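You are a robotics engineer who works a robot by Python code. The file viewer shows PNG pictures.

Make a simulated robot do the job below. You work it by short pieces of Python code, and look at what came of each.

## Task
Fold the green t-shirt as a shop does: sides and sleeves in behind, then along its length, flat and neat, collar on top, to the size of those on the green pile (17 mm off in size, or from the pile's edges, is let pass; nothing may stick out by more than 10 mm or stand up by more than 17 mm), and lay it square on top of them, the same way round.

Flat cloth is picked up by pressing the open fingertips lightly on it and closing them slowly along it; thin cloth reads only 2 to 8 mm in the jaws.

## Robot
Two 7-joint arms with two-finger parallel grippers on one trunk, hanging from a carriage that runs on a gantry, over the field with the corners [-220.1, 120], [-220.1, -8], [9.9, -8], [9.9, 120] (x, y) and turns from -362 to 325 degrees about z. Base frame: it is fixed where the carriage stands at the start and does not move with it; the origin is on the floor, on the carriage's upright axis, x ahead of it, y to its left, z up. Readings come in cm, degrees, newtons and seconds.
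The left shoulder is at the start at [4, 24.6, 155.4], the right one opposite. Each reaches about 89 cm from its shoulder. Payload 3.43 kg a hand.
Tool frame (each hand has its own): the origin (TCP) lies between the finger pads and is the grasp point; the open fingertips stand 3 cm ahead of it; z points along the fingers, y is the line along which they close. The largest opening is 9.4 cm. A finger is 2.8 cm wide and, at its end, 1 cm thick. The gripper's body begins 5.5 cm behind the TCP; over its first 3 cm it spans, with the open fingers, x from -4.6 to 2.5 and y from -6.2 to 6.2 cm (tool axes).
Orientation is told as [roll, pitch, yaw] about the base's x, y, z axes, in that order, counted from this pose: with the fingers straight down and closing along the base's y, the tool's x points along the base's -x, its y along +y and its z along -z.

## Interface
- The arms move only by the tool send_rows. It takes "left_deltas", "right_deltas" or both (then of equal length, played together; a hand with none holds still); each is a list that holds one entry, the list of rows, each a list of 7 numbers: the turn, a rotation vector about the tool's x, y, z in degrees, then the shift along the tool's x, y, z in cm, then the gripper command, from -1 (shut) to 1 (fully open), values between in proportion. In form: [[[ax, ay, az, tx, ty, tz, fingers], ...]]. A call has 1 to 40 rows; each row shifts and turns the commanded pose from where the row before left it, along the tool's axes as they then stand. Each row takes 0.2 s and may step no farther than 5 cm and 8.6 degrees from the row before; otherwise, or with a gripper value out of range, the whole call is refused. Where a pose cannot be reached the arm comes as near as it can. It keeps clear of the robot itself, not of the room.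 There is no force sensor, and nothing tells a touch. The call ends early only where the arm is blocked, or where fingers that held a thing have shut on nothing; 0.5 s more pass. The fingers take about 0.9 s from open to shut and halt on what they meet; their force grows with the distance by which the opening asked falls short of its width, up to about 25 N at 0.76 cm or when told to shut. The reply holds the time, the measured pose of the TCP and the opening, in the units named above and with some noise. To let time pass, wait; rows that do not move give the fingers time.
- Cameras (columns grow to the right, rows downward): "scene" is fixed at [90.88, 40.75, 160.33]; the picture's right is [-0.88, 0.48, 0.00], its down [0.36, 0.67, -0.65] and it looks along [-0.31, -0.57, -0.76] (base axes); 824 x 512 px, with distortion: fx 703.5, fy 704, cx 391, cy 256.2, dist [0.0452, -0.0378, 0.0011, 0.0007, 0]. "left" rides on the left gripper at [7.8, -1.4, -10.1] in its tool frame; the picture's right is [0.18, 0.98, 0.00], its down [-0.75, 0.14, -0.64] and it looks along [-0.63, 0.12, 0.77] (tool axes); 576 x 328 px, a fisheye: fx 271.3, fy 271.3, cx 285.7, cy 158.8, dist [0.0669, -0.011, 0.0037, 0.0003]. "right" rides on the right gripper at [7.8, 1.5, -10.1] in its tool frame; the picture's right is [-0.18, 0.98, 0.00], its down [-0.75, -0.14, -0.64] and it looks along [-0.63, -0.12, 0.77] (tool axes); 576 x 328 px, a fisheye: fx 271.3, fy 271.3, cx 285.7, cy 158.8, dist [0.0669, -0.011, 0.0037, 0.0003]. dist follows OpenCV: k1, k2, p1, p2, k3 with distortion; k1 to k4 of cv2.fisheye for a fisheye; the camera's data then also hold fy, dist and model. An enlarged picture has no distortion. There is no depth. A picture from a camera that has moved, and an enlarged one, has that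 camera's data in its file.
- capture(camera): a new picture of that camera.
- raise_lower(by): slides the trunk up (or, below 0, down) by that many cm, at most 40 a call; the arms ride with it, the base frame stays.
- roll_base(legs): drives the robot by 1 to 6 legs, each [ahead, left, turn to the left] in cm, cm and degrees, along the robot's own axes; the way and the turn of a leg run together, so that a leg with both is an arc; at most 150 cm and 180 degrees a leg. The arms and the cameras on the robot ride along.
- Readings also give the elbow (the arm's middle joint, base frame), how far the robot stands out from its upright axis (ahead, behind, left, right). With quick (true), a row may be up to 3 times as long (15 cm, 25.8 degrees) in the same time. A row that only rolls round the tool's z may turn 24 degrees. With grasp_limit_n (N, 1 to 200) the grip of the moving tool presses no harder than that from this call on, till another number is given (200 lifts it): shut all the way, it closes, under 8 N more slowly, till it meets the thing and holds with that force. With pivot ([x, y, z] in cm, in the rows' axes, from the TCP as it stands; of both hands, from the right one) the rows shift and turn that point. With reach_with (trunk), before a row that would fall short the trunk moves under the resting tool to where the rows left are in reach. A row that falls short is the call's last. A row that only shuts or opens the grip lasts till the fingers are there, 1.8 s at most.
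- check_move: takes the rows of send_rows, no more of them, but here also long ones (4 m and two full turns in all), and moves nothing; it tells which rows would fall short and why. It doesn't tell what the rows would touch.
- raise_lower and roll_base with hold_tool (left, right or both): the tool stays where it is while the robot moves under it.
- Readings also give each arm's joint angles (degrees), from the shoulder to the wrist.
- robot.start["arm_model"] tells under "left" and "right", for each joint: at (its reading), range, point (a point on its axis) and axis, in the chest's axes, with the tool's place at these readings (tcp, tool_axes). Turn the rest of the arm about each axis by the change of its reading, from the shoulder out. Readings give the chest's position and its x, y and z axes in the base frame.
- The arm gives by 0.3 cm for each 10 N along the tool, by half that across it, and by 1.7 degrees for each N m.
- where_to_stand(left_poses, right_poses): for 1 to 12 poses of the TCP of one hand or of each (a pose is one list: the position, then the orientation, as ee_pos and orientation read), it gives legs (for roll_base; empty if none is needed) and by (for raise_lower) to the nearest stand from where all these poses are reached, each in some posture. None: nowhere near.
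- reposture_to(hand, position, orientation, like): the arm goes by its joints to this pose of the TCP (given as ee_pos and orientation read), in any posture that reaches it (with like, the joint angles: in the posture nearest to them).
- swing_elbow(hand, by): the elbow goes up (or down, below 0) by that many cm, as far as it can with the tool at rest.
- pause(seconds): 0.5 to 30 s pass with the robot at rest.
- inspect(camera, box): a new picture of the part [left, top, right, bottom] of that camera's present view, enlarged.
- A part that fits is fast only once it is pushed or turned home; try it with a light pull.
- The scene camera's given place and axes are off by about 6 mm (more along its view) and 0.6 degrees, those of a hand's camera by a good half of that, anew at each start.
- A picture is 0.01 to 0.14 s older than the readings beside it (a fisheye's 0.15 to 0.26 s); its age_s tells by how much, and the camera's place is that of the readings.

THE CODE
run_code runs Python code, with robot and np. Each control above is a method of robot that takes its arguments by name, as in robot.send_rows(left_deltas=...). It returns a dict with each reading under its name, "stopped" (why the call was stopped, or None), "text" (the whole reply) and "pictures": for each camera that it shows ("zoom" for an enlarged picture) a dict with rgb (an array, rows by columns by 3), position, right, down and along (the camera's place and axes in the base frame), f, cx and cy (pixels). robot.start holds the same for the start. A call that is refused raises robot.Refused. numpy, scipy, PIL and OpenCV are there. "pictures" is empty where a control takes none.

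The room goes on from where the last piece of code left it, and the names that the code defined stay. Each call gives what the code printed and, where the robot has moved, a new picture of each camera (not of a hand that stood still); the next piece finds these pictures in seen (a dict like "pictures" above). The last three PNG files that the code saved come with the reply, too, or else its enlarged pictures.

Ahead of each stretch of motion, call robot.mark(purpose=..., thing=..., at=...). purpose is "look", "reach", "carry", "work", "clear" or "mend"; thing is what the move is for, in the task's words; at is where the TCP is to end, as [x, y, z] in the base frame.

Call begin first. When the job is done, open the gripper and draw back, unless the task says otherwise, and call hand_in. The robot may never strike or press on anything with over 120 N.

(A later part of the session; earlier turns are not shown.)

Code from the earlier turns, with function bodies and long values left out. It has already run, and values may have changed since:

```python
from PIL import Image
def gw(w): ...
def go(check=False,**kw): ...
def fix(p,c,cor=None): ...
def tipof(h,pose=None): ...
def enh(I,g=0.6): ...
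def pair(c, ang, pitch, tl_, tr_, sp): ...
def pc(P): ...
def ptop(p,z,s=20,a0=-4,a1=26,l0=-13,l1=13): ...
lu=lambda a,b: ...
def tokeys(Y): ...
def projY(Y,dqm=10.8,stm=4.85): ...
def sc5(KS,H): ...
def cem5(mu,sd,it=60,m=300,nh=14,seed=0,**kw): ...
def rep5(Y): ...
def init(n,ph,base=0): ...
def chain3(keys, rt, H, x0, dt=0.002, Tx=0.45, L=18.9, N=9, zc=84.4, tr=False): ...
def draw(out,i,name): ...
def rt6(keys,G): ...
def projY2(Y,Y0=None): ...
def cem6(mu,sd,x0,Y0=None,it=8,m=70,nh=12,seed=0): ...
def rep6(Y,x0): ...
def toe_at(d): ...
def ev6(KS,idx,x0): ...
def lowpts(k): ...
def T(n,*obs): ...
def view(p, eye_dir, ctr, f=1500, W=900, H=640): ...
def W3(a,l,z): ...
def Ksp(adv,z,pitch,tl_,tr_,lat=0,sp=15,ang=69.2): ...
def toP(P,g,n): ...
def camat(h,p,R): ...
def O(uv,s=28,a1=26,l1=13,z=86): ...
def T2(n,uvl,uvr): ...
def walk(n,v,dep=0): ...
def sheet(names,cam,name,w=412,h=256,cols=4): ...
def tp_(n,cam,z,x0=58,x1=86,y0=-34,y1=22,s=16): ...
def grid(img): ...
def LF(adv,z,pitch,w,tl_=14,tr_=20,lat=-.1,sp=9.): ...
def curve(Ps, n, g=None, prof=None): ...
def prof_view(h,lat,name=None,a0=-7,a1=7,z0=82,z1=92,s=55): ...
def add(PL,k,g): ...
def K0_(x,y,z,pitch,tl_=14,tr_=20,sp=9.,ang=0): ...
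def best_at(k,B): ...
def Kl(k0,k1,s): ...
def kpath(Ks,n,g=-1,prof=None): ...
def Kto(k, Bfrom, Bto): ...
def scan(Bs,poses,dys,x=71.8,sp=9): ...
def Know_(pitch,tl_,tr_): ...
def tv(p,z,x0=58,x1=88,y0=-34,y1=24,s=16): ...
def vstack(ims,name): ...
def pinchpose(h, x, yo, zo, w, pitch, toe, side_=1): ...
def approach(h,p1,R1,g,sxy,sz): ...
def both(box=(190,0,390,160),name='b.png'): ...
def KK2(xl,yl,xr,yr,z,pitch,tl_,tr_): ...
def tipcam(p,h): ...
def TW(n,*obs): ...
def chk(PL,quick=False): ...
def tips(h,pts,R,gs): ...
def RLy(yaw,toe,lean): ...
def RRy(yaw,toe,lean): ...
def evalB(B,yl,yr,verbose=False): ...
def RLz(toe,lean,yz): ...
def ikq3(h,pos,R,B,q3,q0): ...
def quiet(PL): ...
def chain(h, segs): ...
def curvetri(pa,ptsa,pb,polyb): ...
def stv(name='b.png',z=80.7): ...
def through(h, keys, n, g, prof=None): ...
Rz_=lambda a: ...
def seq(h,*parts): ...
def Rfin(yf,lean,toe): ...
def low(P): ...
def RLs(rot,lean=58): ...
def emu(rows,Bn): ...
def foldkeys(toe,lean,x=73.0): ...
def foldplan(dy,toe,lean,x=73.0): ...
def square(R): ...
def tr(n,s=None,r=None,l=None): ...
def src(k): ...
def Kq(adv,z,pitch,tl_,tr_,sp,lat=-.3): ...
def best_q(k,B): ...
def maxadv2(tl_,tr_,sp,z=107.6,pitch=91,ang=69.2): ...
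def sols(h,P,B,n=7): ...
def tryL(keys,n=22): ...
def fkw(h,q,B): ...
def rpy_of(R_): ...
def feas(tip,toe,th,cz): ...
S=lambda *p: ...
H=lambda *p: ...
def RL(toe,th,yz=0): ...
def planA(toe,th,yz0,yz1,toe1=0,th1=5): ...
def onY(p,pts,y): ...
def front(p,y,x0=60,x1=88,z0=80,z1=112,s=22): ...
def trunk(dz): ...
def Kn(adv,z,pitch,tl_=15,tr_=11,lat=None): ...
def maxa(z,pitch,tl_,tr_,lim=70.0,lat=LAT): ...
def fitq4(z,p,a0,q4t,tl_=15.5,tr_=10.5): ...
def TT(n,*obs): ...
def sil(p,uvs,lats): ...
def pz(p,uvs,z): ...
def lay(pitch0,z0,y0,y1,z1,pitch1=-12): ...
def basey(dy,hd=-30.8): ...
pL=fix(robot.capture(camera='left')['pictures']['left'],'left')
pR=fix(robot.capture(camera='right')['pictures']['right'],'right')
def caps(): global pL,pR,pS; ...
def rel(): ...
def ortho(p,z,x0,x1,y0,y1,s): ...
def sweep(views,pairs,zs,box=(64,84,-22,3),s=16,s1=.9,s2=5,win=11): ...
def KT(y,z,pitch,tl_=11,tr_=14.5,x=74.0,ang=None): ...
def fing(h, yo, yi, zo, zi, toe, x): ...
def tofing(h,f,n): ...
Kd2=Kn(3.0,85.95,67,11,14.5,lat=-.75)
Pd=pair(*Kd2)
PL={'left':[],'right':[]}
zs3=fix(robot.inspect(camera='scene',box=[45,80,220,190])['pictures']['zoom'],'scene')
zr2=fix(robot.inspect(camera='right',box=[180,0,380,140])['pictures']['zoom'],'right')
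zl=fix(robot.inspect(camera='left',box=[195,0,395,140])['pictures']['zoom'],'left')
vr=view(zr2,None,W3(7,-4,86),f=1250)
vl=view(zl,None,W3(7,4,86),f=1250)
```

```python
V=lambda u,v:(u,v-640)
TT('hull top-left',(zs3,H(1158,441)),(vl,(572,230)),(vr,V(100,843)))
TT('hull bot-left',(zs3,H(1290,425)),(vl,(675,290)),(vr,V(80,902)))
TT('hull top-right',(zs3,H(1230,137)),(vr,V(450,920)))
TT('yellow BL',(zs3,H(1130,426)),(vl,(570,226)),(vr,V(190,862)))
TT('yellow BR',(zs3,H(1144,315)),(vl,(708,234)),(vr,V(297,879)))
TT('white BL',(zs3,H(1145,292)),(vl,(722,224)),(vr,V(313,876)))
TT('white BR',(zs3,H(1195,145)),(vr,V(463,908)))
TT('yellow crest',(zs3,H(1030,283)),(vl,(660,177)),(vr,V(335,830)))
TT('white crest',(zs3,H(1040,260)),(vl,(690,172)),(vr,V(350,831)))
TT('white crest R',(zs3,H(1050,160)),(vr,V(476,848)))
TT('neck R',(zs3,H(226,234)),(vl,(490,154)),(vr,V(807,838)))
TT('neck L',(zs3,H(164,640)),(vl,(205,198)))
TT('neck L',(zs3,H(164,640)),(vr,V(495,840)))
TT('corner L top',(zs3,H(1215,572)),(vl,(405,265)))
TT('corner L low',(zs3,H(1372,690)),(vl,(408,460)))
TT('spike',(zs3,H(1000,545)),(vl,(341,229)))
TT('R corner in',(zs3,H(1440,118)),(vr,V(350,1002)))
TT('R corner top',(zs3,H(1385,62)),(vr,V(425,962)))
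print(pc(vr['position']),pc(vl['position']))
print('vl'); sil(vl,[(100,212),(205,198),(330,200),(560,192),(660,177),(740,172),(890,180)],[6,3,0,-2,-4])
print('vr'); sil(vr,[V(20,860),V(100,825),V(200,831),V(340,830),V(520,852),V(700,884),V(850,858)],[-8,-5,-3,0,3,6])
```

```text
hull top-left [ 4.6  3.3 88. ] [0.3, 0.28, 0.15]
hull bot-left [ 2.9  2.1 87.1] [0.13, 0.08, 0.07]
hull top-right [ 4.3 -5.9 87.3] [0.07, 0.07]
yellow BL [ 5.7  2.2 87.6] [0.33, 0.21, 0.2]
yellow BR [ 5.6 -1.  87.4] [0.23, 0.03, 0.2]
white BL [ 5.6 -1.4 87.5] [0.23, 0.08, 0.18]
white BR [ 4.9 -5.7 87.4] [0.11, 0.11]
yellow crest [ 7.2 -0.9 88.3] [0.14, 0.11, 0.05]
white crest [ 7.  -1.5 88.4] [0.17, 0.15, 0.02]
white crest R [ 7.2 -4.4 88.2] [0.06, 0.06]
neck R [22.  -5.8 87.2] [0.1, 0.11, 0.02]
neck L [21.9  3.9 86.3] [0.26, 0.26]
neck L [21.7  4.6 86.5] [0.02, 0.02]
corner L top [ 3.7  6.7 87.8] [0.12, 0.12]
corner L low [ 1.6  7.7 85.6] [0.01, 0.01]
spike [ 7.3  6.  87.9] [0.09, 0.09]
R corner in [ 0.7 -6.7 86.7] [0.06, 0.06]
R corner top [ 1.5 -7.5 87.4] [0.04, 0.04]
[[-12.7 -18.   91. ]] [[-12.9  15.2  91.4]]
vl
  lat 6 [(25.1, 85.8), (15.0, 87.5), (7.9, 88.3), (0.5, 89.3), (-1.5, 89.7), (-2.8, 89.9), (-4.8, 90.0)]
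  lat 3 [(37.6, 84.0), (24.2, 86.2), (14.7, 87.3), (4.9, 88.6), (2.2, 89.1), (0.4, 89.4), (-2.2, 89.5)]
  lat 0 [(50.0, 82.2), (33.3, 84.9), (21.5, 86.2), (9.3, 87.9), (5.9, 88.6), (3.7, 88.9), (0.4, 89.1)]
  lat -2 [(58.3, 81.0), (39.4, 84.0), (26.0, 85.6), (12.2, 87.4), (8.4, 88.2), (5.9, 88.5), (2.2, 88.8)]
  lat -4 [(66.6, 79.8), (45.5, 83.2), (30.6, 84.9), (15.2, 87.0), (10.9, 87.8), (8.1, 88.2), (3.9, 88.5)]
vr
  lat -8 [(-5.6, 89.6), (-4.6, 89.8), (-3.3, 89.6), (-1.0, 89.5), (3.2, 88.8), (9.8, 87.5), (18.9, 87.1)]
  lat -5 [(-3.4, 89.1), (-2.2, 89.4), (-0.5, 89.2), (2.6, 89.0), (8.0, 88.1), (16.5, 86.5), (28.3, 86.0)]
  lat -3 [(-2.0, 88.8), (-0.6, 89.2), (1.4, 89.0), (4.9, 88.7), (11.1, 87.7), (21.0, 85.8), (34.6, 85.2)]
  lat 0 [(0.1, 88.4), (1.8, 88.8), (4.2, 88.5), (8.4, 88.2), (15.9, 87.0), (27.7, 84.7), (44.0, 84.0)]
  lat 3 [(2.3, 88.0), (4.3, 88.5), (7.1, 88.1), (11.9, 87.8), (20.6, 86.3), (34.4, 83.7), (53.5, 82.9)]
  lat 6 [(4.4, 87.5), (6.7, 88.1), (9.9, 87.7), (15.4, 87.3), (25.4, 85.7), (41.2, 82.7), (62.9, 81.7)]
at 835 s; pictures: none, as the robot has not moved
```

```python
import linecache,re
ks=sorted([k for k in linecache.cache if re.fullmatch(r'code\d+',k)],key=lambda k:int(k[4:]))
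print(len(ks),ks[:2],ks[-2:])
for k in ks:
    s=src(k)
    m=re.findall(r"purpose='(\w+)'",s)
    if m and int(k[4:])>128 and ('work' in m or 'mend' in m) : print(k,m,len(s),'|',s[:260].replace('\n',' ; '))
```

```text
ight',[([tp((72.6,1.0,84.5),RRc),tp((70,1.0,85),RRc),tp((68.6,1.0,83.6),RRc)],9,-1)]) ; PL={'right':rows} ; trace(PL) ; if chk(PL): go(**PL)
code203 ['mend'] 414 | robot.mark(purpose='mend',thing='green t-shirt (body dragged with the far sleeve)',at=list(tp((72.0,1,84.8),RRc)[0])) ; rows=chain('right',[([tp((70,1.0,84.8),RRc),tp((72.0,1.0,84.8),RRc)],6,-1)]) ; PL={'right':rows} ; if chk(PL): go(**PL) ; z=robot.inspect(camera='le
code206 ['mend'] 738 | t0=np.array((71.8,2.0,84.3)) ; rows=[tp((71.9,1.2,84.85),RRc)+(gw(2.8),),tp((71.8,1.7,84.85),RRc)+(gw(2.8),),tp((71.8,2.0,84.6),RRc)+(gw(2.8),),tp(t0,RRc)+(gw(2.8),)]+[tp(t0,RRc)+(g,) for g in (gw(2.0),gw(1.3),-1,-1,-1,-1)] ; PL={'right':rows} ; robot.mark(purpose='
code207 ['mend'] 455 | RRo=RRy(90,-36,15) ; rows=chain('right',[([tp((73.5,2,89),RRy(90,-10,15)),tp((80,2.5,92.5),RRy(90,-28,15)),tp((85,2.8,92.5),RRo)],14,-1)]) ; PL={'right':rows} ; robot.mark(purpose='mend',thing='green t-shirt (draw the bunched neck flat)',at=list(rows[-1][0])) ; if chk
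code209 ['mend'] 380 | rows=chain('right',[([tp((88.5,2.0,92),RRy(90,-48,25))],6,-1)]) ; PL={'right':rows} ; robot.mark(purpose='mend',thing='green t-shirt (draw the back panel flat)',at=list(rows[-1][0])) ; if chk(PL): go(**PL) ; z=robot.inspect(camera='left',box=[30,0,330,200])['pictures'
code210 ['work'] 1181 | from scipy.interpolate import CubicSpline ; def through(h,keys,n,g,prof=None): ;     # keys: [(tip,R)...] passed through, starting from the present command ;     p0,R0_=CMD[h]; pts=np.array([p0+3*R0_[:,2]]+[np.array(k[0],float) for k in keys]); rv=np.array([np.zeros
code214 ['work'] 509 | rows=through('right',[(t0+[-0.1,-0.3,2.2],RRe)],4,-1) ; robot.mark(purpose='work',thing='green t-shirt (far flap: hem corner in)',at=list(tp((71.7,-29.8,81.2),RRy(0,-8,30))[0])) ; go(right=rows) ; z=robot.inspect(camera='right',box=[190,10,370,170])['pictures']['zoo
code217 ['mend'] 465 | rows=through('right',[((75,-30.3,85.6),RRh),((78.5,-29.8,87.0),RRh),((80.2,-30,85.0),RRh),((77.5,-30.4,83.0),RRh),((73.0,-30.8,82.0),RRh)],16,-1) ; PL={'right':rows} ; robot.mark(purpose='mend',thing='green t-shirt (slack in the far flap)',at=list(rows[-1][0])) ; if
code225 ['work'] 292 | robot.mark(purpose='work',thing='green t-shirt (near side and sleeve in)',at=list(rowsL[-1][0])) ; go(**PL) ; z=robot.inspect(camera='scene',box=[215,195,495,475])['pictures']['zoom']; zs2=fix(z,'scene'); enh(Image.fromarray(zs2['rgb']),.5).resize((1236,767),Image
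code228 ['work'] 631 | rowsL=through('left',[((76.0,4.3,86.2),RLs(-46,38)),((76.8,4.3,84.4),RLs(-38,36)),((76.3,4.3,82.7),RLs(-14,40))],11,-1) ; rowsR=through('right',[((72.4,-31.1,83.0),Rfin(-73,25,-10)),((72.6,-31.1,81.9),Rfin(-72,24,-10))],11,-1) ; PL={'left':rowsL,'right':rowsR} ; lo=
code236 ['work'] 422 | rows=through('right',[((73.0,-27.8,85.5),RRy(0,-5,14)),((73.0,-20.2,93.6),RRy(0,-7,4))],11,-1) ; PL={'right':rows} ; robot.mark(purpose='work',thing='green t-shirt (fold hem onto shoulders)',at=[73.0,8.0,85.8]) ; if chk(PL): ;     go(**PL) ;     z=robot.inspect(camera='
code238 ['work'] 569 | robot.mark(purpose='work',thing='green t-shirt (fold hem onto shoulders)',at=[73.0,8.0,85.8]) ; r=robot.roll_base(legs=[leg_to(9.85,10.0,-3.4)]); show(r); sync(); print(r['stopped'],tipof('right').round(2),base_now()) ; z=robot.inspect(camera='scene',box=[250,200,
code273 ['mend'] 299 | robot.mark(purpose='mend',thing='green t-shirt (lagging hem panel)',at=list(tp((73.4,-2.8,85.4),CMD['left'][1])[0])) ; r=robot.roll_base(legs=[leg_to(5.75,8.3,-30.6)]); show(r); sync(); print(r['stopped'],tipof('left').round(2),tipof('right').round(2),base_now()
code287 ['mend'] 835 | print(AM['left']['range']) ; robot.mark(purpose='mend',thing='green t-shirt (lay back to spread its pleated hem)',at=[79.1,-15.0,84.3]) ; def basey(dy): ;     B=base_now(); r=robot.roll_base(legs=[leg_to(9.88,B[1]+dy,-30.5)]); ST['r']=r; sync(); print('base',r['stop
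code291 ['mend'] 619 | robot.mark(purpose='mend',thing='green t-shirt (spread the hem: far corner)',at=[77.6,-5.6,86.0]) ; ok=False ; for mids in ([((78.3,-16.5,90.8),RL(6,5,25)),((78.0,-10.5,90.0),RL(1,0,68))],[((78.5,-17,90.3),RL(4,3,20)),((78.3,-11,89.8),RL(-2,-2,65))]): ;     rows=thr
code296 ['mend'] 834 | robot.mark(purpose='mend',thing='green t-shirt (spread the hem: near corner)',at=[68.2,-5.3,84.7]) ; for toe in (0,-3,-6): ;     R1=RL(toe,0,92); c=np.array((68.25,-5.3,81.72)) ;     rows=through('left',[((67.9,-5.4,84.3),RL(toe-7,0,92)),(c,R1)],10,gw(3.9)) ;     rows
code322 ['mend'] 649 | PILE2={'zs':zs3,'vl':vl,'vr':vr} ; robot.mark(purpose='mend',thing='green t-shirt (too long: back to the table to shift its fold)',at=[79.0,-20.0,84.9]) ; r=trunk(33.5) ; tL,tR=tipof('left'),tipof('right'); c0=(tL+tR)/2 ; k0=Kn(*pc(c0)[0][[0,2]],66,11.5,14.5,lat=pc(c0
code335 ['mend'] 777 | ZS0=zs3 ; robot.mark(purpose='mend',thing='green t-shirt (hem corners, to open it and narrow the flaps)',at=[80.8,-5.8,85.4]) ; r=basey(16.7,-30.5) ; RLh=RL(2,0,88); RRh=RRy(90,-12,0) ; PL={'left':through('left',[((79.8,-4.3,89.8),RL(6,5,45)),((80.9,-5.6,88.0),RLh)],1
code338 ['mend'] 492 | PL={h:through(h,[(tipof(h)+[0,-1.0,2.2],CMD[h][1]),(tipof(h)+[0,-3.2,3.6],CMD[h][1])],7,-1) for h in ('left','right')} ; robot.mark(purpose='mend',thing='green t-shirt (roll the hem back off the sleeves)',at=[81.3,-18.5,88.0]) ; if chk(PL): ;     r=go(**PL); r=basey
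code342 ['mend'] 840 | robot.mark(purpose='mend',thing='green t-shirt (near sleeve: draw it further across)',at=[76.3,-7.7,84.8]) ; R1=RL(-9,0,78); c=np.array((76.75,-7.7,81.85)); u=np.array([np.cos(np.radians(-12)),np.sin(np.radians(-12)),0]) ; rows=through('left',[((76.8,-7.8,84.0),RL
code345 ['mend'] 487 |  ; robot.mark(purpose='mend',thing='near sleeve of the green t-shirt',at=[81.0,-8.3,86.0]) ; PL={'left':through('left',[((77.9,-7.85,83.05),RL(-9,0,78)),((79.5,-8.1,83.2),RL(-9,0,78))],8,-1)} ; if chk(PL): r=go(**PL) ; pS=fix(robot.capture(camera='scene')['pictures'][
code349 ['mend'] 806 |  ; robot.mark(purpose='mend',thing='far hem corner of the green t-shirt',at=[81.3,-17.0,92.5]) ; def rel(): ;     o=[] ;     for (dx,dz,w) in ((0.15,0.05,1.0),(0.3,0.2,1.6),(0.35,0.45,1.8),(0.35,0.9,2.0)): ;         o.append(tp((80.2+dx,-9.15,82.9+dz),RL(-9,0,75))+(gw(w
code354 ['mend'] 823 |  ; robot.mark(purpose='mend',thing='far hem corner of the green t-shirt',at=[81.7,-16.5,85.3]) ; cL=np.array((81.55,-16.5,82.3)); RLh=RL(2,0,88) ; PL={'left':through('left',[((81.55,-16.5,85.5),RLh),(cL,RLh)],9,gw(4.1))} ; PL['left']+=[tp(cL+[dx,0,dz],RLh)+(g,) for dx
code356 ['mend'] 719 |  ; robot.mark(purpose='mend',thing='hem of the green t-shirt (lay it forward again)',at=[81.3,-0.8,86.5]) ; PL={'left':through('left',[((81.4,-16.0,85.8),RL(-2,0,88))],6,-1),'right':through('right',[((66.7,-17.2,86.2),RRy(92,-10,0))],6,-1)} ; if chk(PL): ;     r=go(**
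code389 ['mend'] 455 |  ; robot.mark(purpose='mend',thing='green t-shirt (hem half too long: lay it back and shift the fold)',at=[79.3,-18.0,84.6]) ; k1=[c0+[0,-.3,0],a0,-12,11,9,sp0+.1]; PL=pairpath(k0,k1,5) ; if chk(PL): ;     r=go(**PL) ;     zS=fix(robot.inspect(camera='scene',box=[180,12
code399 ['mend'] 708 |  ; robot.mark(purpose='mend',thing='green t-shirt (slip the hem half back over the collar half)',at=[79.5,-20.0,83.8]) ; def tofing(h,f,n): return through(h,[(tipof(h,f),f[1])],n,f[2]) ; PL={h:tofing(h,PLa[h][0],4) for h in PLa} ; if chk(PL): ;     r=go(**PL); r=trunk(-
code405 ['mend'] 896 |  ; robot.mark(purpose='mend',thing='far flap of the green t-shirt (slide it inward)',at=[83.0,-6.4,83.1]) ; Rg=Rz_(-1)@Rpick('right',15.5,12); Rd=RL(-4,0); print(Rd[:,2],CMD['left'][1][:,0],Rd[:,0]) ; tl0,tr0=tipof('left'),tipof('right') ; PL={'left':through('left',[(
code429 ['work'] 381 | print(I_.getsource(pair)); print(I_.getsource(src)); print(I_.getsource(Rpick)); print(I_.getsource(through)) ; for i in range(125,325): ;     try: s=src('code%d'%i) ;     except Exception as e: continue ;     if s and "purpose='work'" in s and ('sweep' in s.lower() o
at 835 s; pictures: none, as the robot has not moved
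```

```python
def Pk(k): 
    P=pair(*k); return {h:(P[h][0]+3*P[h][1][:,2],P[h][1]) for h in P}
def flow(keys,n,g,prof=None):
    return {h:through(h,[Pk(k)[h] for k in keys],n,g,prof) for h in ('left','right')}
print(pc(tipof('left')),pc(tipof('right')))
Kp1=Ksp(8.3,87.0,62,20,20,-1.4,6.6)
print(lowpts(Kp1))
PL=flow([Ksp(-1.0,90.3,65,13,16,-0.9,10.5),Ksp(4.0,91.4,63,17,18,-1.2,8.4),Ksp(7.9,90.2,62,20,20,-1.4,6.7),Ksp(8.3,88.6,62,20,20,-1.4,6.6),Kp1],16,-1)
for i in range(len(PL['left'])):
    print(i,[pc(PL[h][i][0]+3*PL[h][i][1][:,2])[0].tolist() for h in PL],round(PL['left'][i][2],2))
print(chk(PL))
```

```text
[[-1.9  5.1 88.1]] [[-1.8 -6.9 88.1]]
[[-0.9, 7.1, 84.9], [-0.9, -10.0, 84.9]]
0 [[-1.8, 5.0, 88.4], [-1.7, -6.8, 88.3]] -0.24
1 [[-1.6, 4.8, 89.0], [-1.6, -6.6, 89.0]] -0.29
2 [[-1.2, 4.5, 90.0], [-1.2, -6.3, 89.9]] -0.38
3 [[-0.6, 4.2, 90.6], [-0.7, -6.0, 90.6]] -0.46
4 [[0.2, 3.9, 91.1], [0.1, -5.9, 91.0]] -0.55
5 [[1.2, 3.7, 91.3], [1.2, -5.7, 91.3]] -0.63
6 [[2.3, 3.4, 91.4], [2.3, -5.6, 91.4]] -0.72
7 [[3.5, 3.1, 91.4], [3.6, -5.5, 91.4]] -0.8
8 [[4.8, 2.8, 91.4], [4.9, -5.3, 91.4]] -0.89
9 [[6.0, 2.5, 91.3], [6.1, -5.1, 91.3]] -0.97
10 [[7.0, 2.2, 91.0], [7.1, -4.9, 91.0]] -1.0
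11 [[7.8, 2.0, 90.4], [7.8, -4.8, 90.3]] -1.0
12 [[8.2, 1.9, 89.4], [8.2, -4.7, 89.3]] -1.0
13 [[8.3, 1.9, 88.1], [8.3, -4.7, 88.1]] -1.0
14 [[8.3, 1.9, 87.3], [8.3, -4.7, 87.3]] -1.0
15 [[8.3, 1.9, 87.0], [8.3, -4.7, 87.0]] -1.0
every row is in reach {'left': (1.3, 1.2), 'right': (1.3, 1.0)}
True
at 835 s; pictures: scene
```

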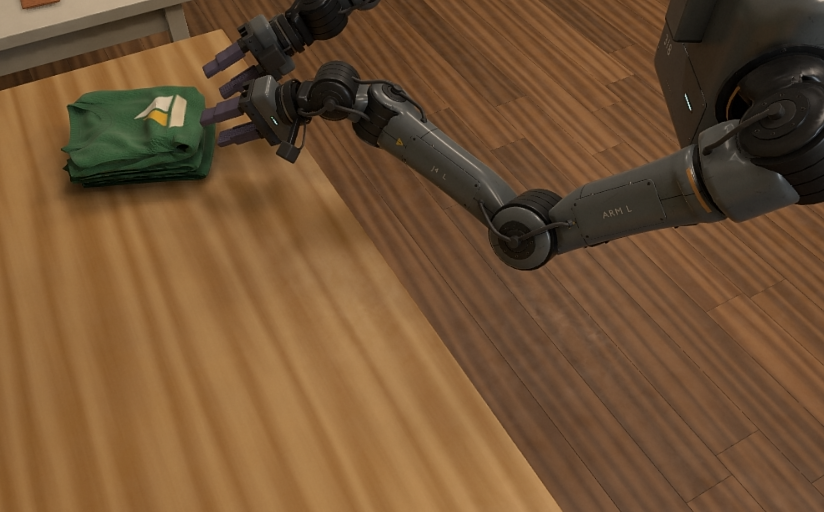

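```python
robot.mark(purpose='work',thing='green t-shirt (pat it flat on the pile)',at=[float(v) for v in PL['right'][-1][0].round(1)])
r=go(**PL)
def look3(f=1250,ctr=7):
    global zs3,zr2,zl,vr,vl
    zs3=fix(robot.inspect(camera='scene',box=[45,80,220,190])['pictures']['zoom'],'scene'); enh(Image.fromarray(zs3['rgb']),0.42).resize((1648,1022),Image.BICUBIC).save('c.png')
    caps()
    vr=view(pR,None,W3(ctr,-4,86),f=f); vl=view(pL,None,W3(ctr,4,86),f=f)
    enh(Image.fromarray(np.vstack([vl['rgb'],vr['rgb']])),.42).save('a.png')
    ptop(zs3,86.5,s=30).save('b.png')
look3(700)
```

```text
t 838.6 stopped None chest [9.89, -7.68, 109.98] base [9.61, -7.79, -31.3]
  left [81.86, -54.11, 88.28] [63.7, -9.2, -128.5] w 0.0 q [71.6, -18.0, -18.5, 12.6, 4.9, -22.4, -65.9]
  right [78.68, -62.25, 88.3] [-63.4, -9.3, 86.7] w 0.0 q [81.7, 0.5, -111.3, 9.7, -8.1, 25.7, 20.4]
  err left [ 0.09  0.02 -0.04]
  err right [-0.02 -0.03 -0.02]
at 839 s; pictures: scene, right, left, c.png, a.png, b.png
```

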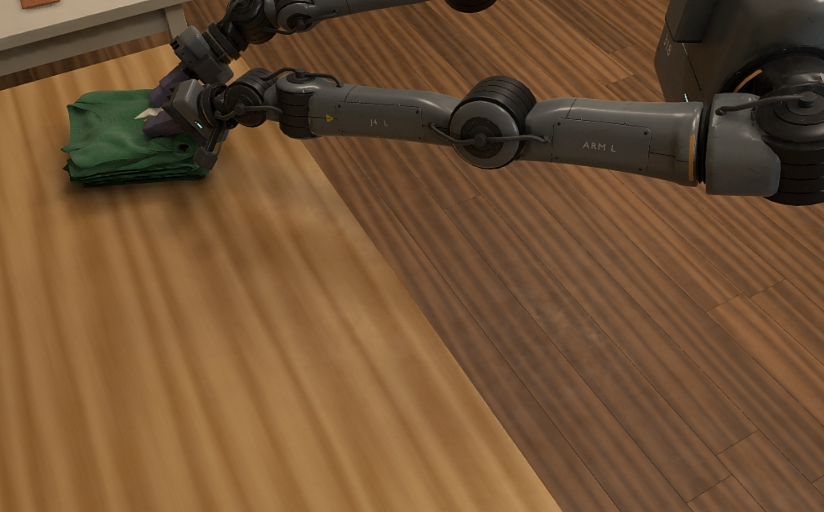

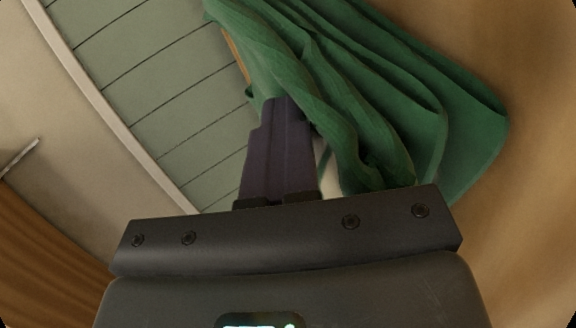

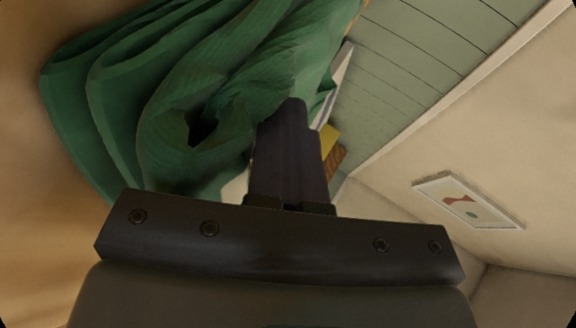

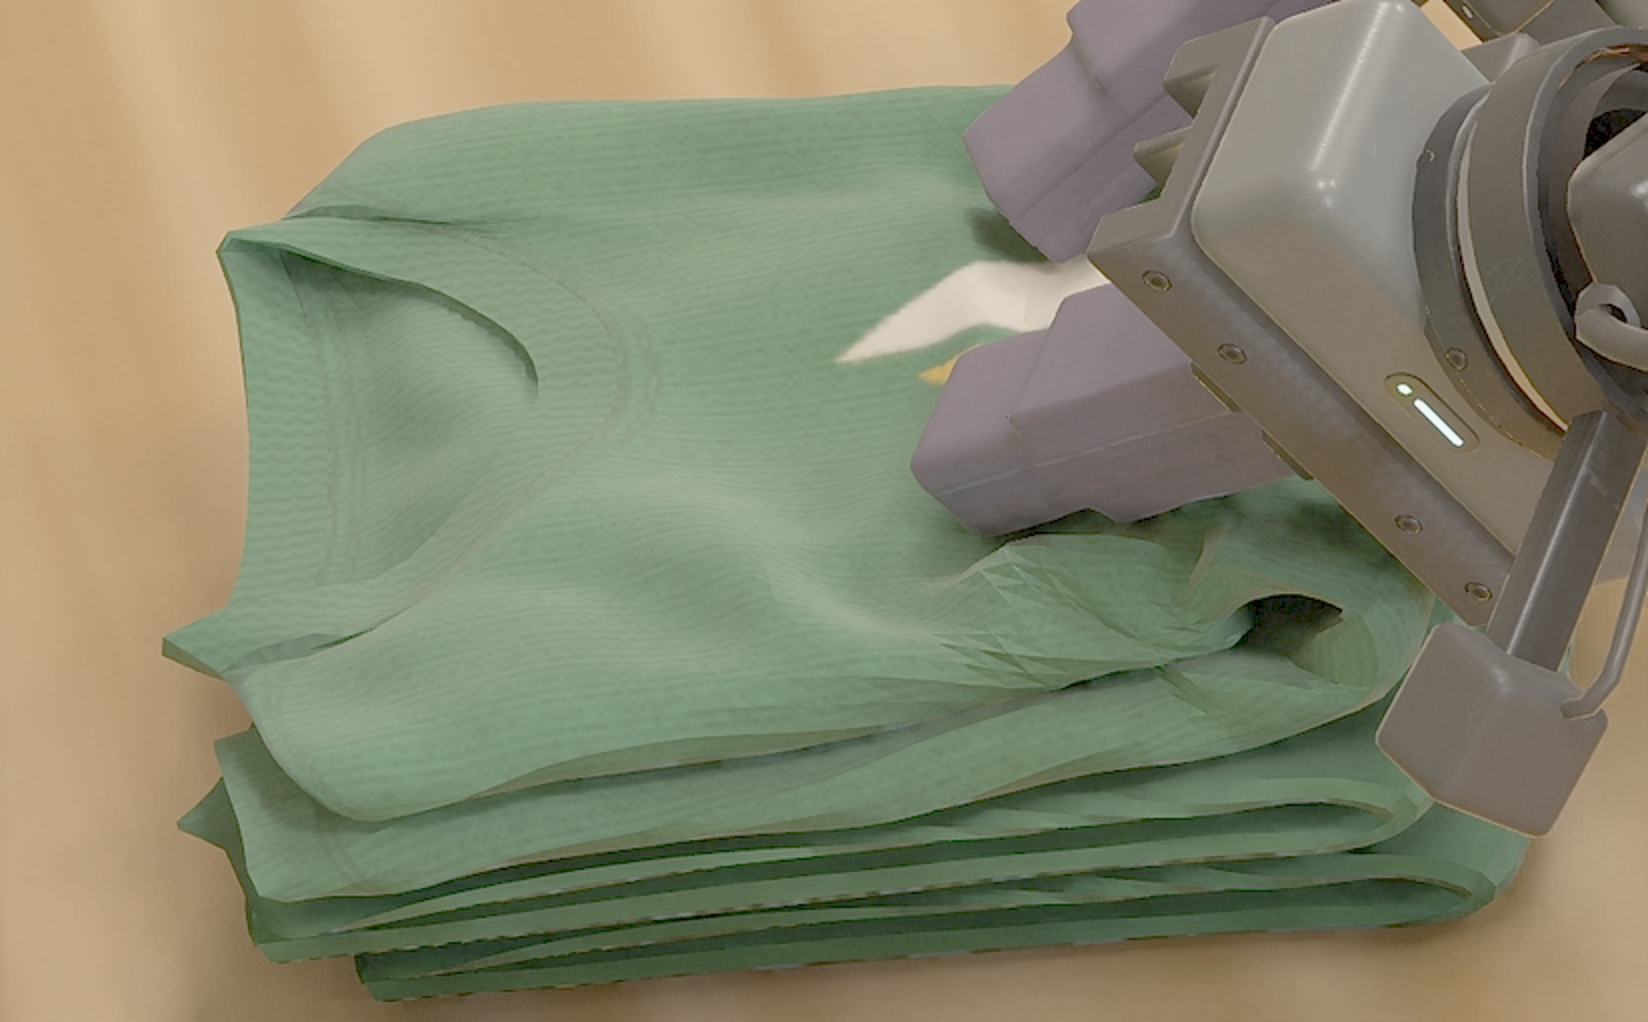

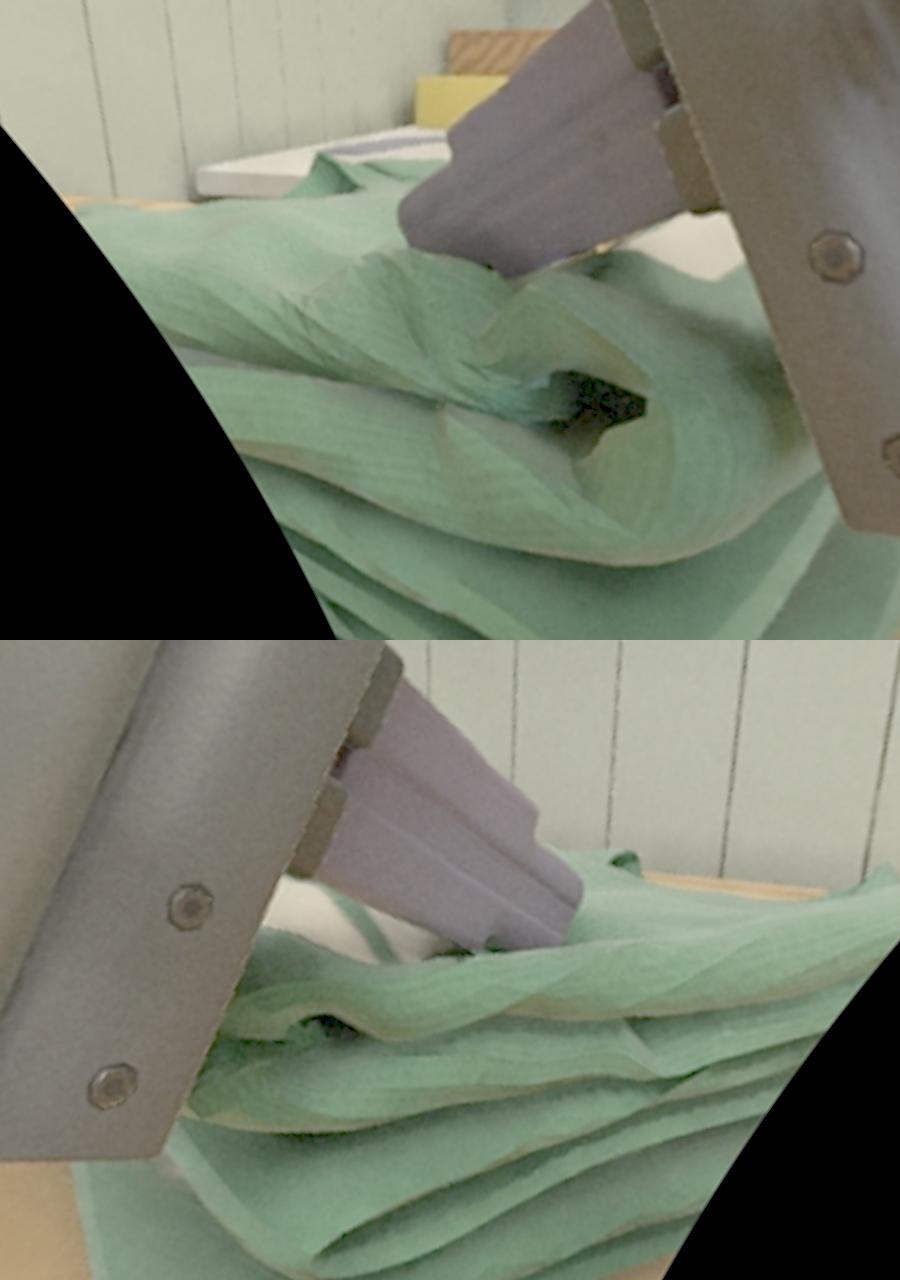

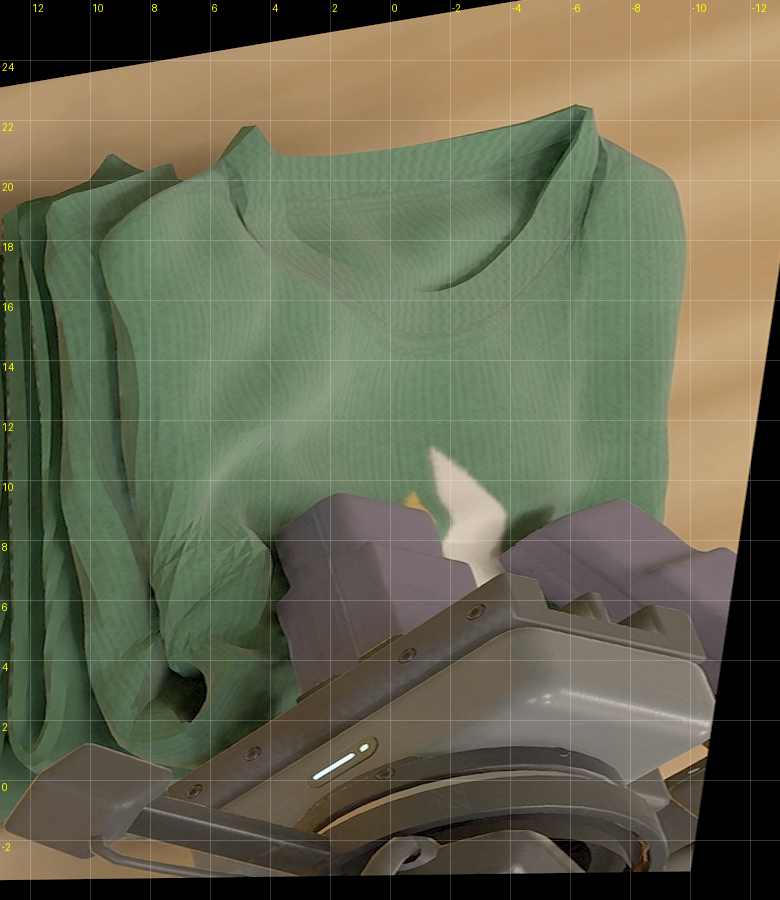

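```python
Kh=Ksp(3.5,91.2,62,15,16,-0.6,12.0)
PL=flow([Ksp(8.1,88.8,62,20,20,-1.4,6.7),Ksp(6.8,90.6,62,18,19,-1.1,8.4),Kh],10,-1)
robot.mark(purpose='work',thing='green t-shirt (pat it flat on the pile)',at=[float(v) for v in PL['right'][-1][0].round(1)])
if chk(PL): r=go(**PL)
look3(800)
```

```text
every row is in reach {'left': (1.1, 1.0), 'right': (1.0, 0.8)}
t 841.1 stopped None chest [9.89, -7.69, 109.93] base [9.61, -7.79, -31.3]
  left [78.44, -49.36, 92.45] [63.1, -7.1, -124.3] w 0.0 q [51.9, -11.2, -25.6, 57.8, 14.5, -48.9, -72.8]
  right [73.57, -62.11, 92.5] [-62.9, -7.3, 83.4] w 0.0 q [79.9, 24.9, -78.6, 54.3, -26.8, -5.2, -2.1]
  err left [ 0.07  0.   -0.11]
  err right [ 0.02 -0.03 -0.05]
at 841 s; pictures: scene, right, left, c.png, a.png, b.png
```

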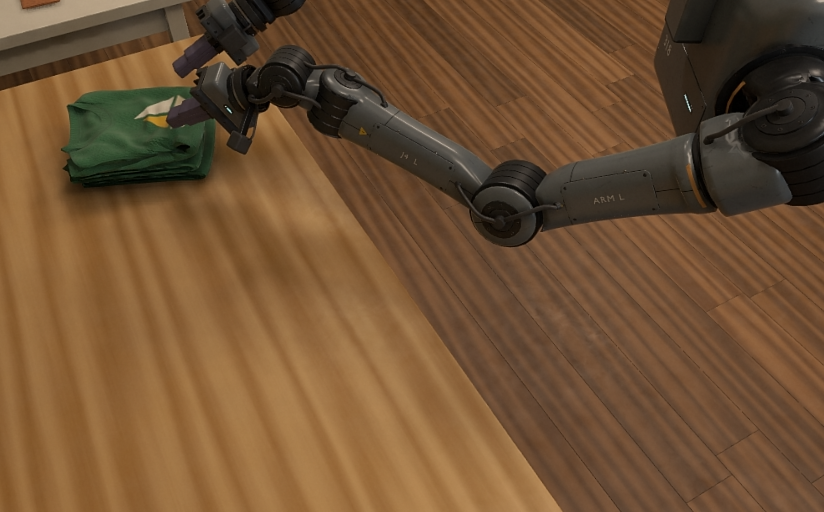

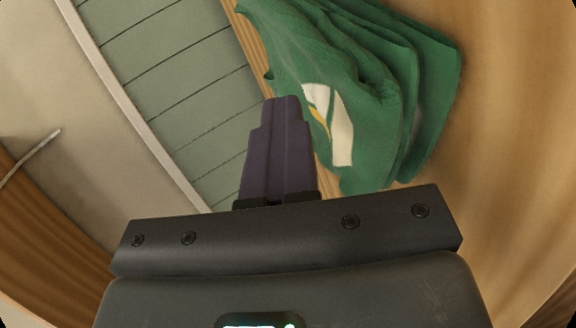

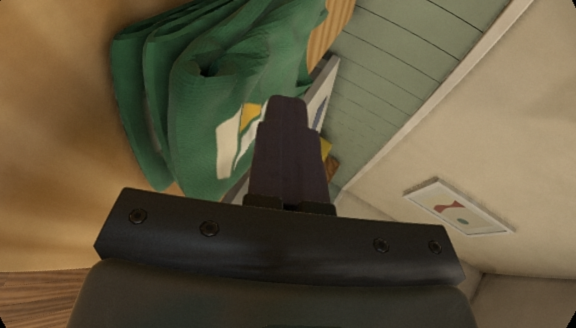

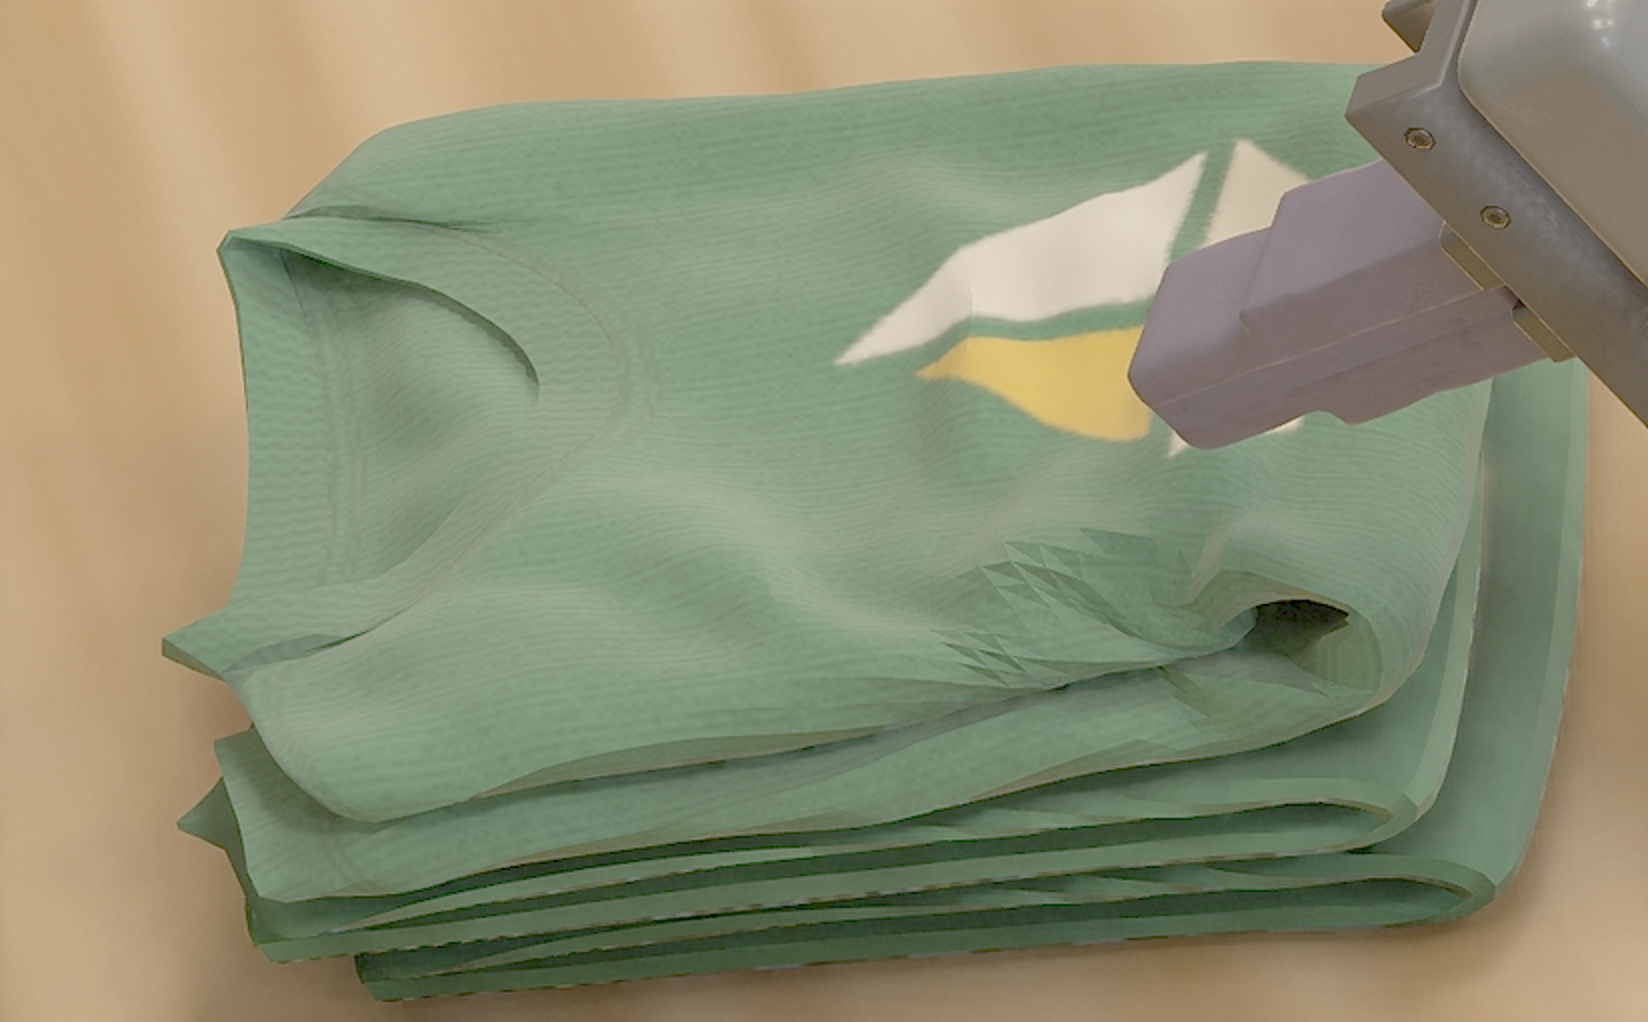

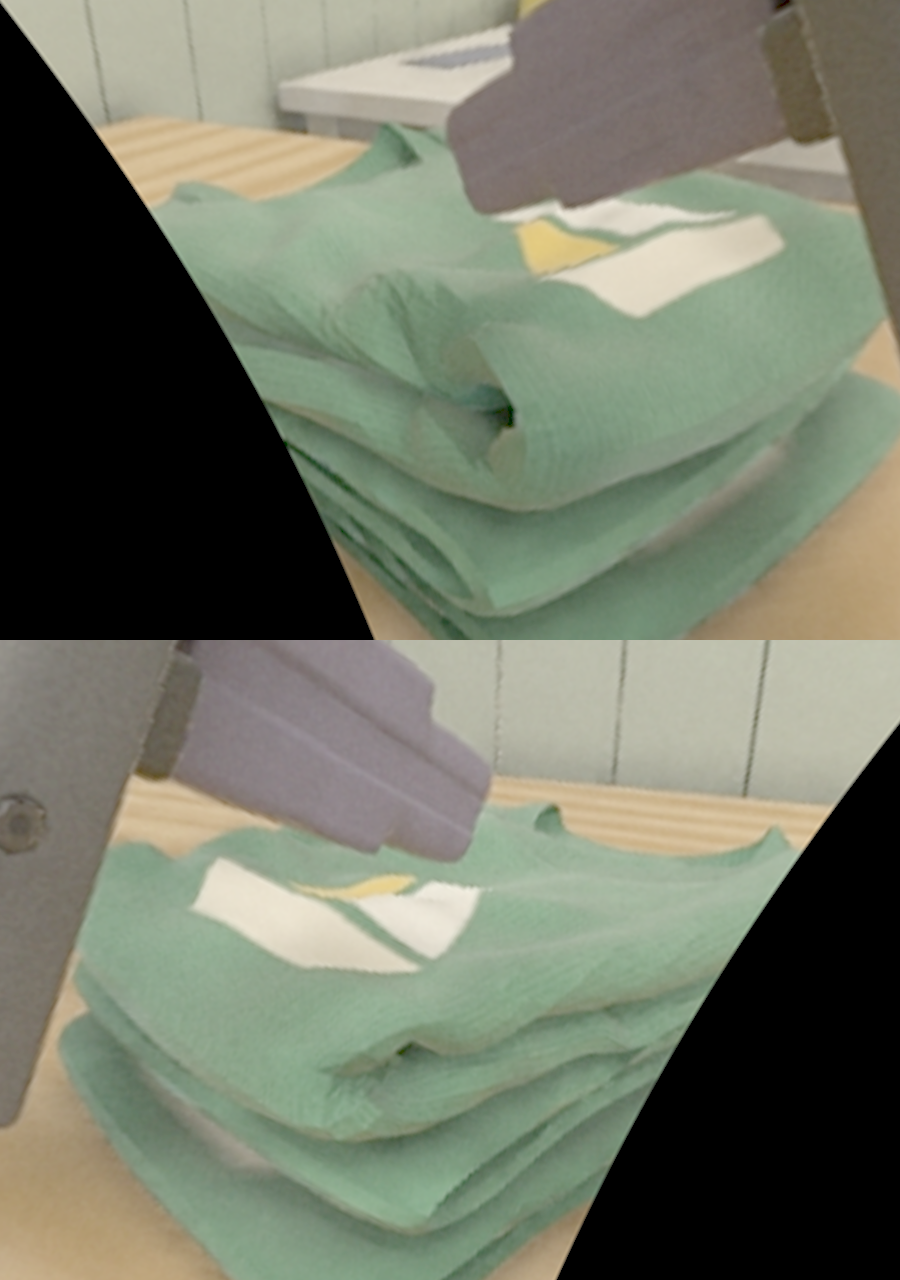

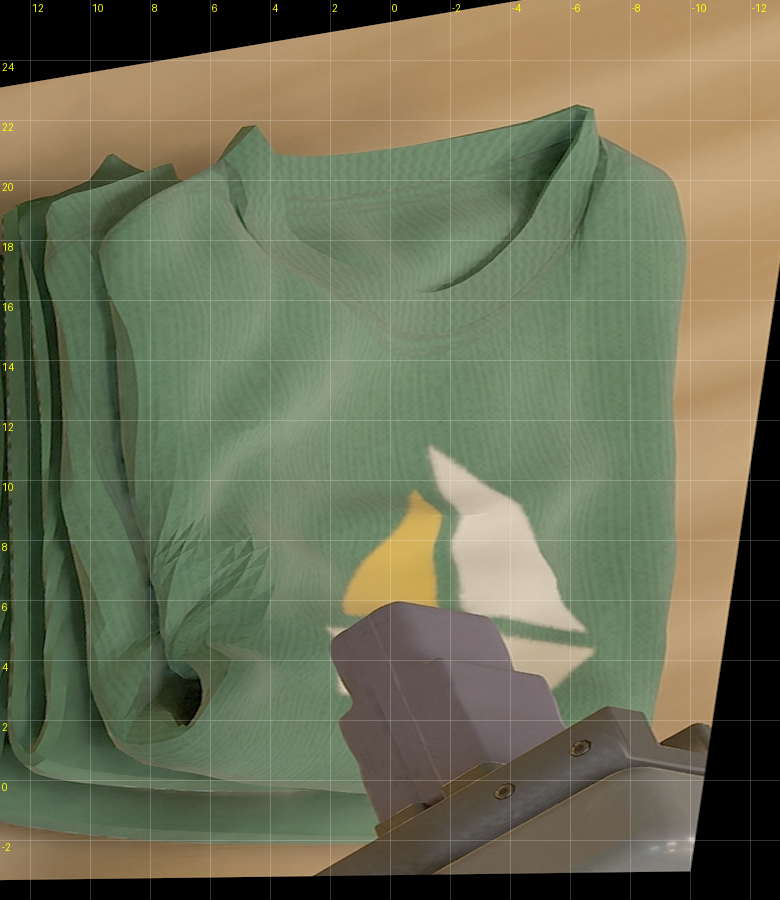

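```python
zr2=fix(robot.inspect(camera='right',box=[230,0,470,200])['pictures']['zoom'],'right'); zl=fix(robot.inspect(camera='left',box=[105,0,345,200])['pictures']['zoom'],'left')
vr=view(zr2,None,W3(6,-4,86),f=1100); vl=view(zl,None,W3(6,4,86),f=1100)
enh(Image.fromarray(vl['rgb']),.42).resize((1350,960),Image.BICUBIC).save('a.png');enh(Image.fromarray(vr['rgb']),.42).resize((1350,960),Image.BICUBIC).save('b.png')
print(pc(vr['position']),pc(vl['position']))
```

```text
[[ -6.8 -18.   95. ]] [[-6.5 16.4 95. ]]
at 841 s; pictures: a.png, b.png
```

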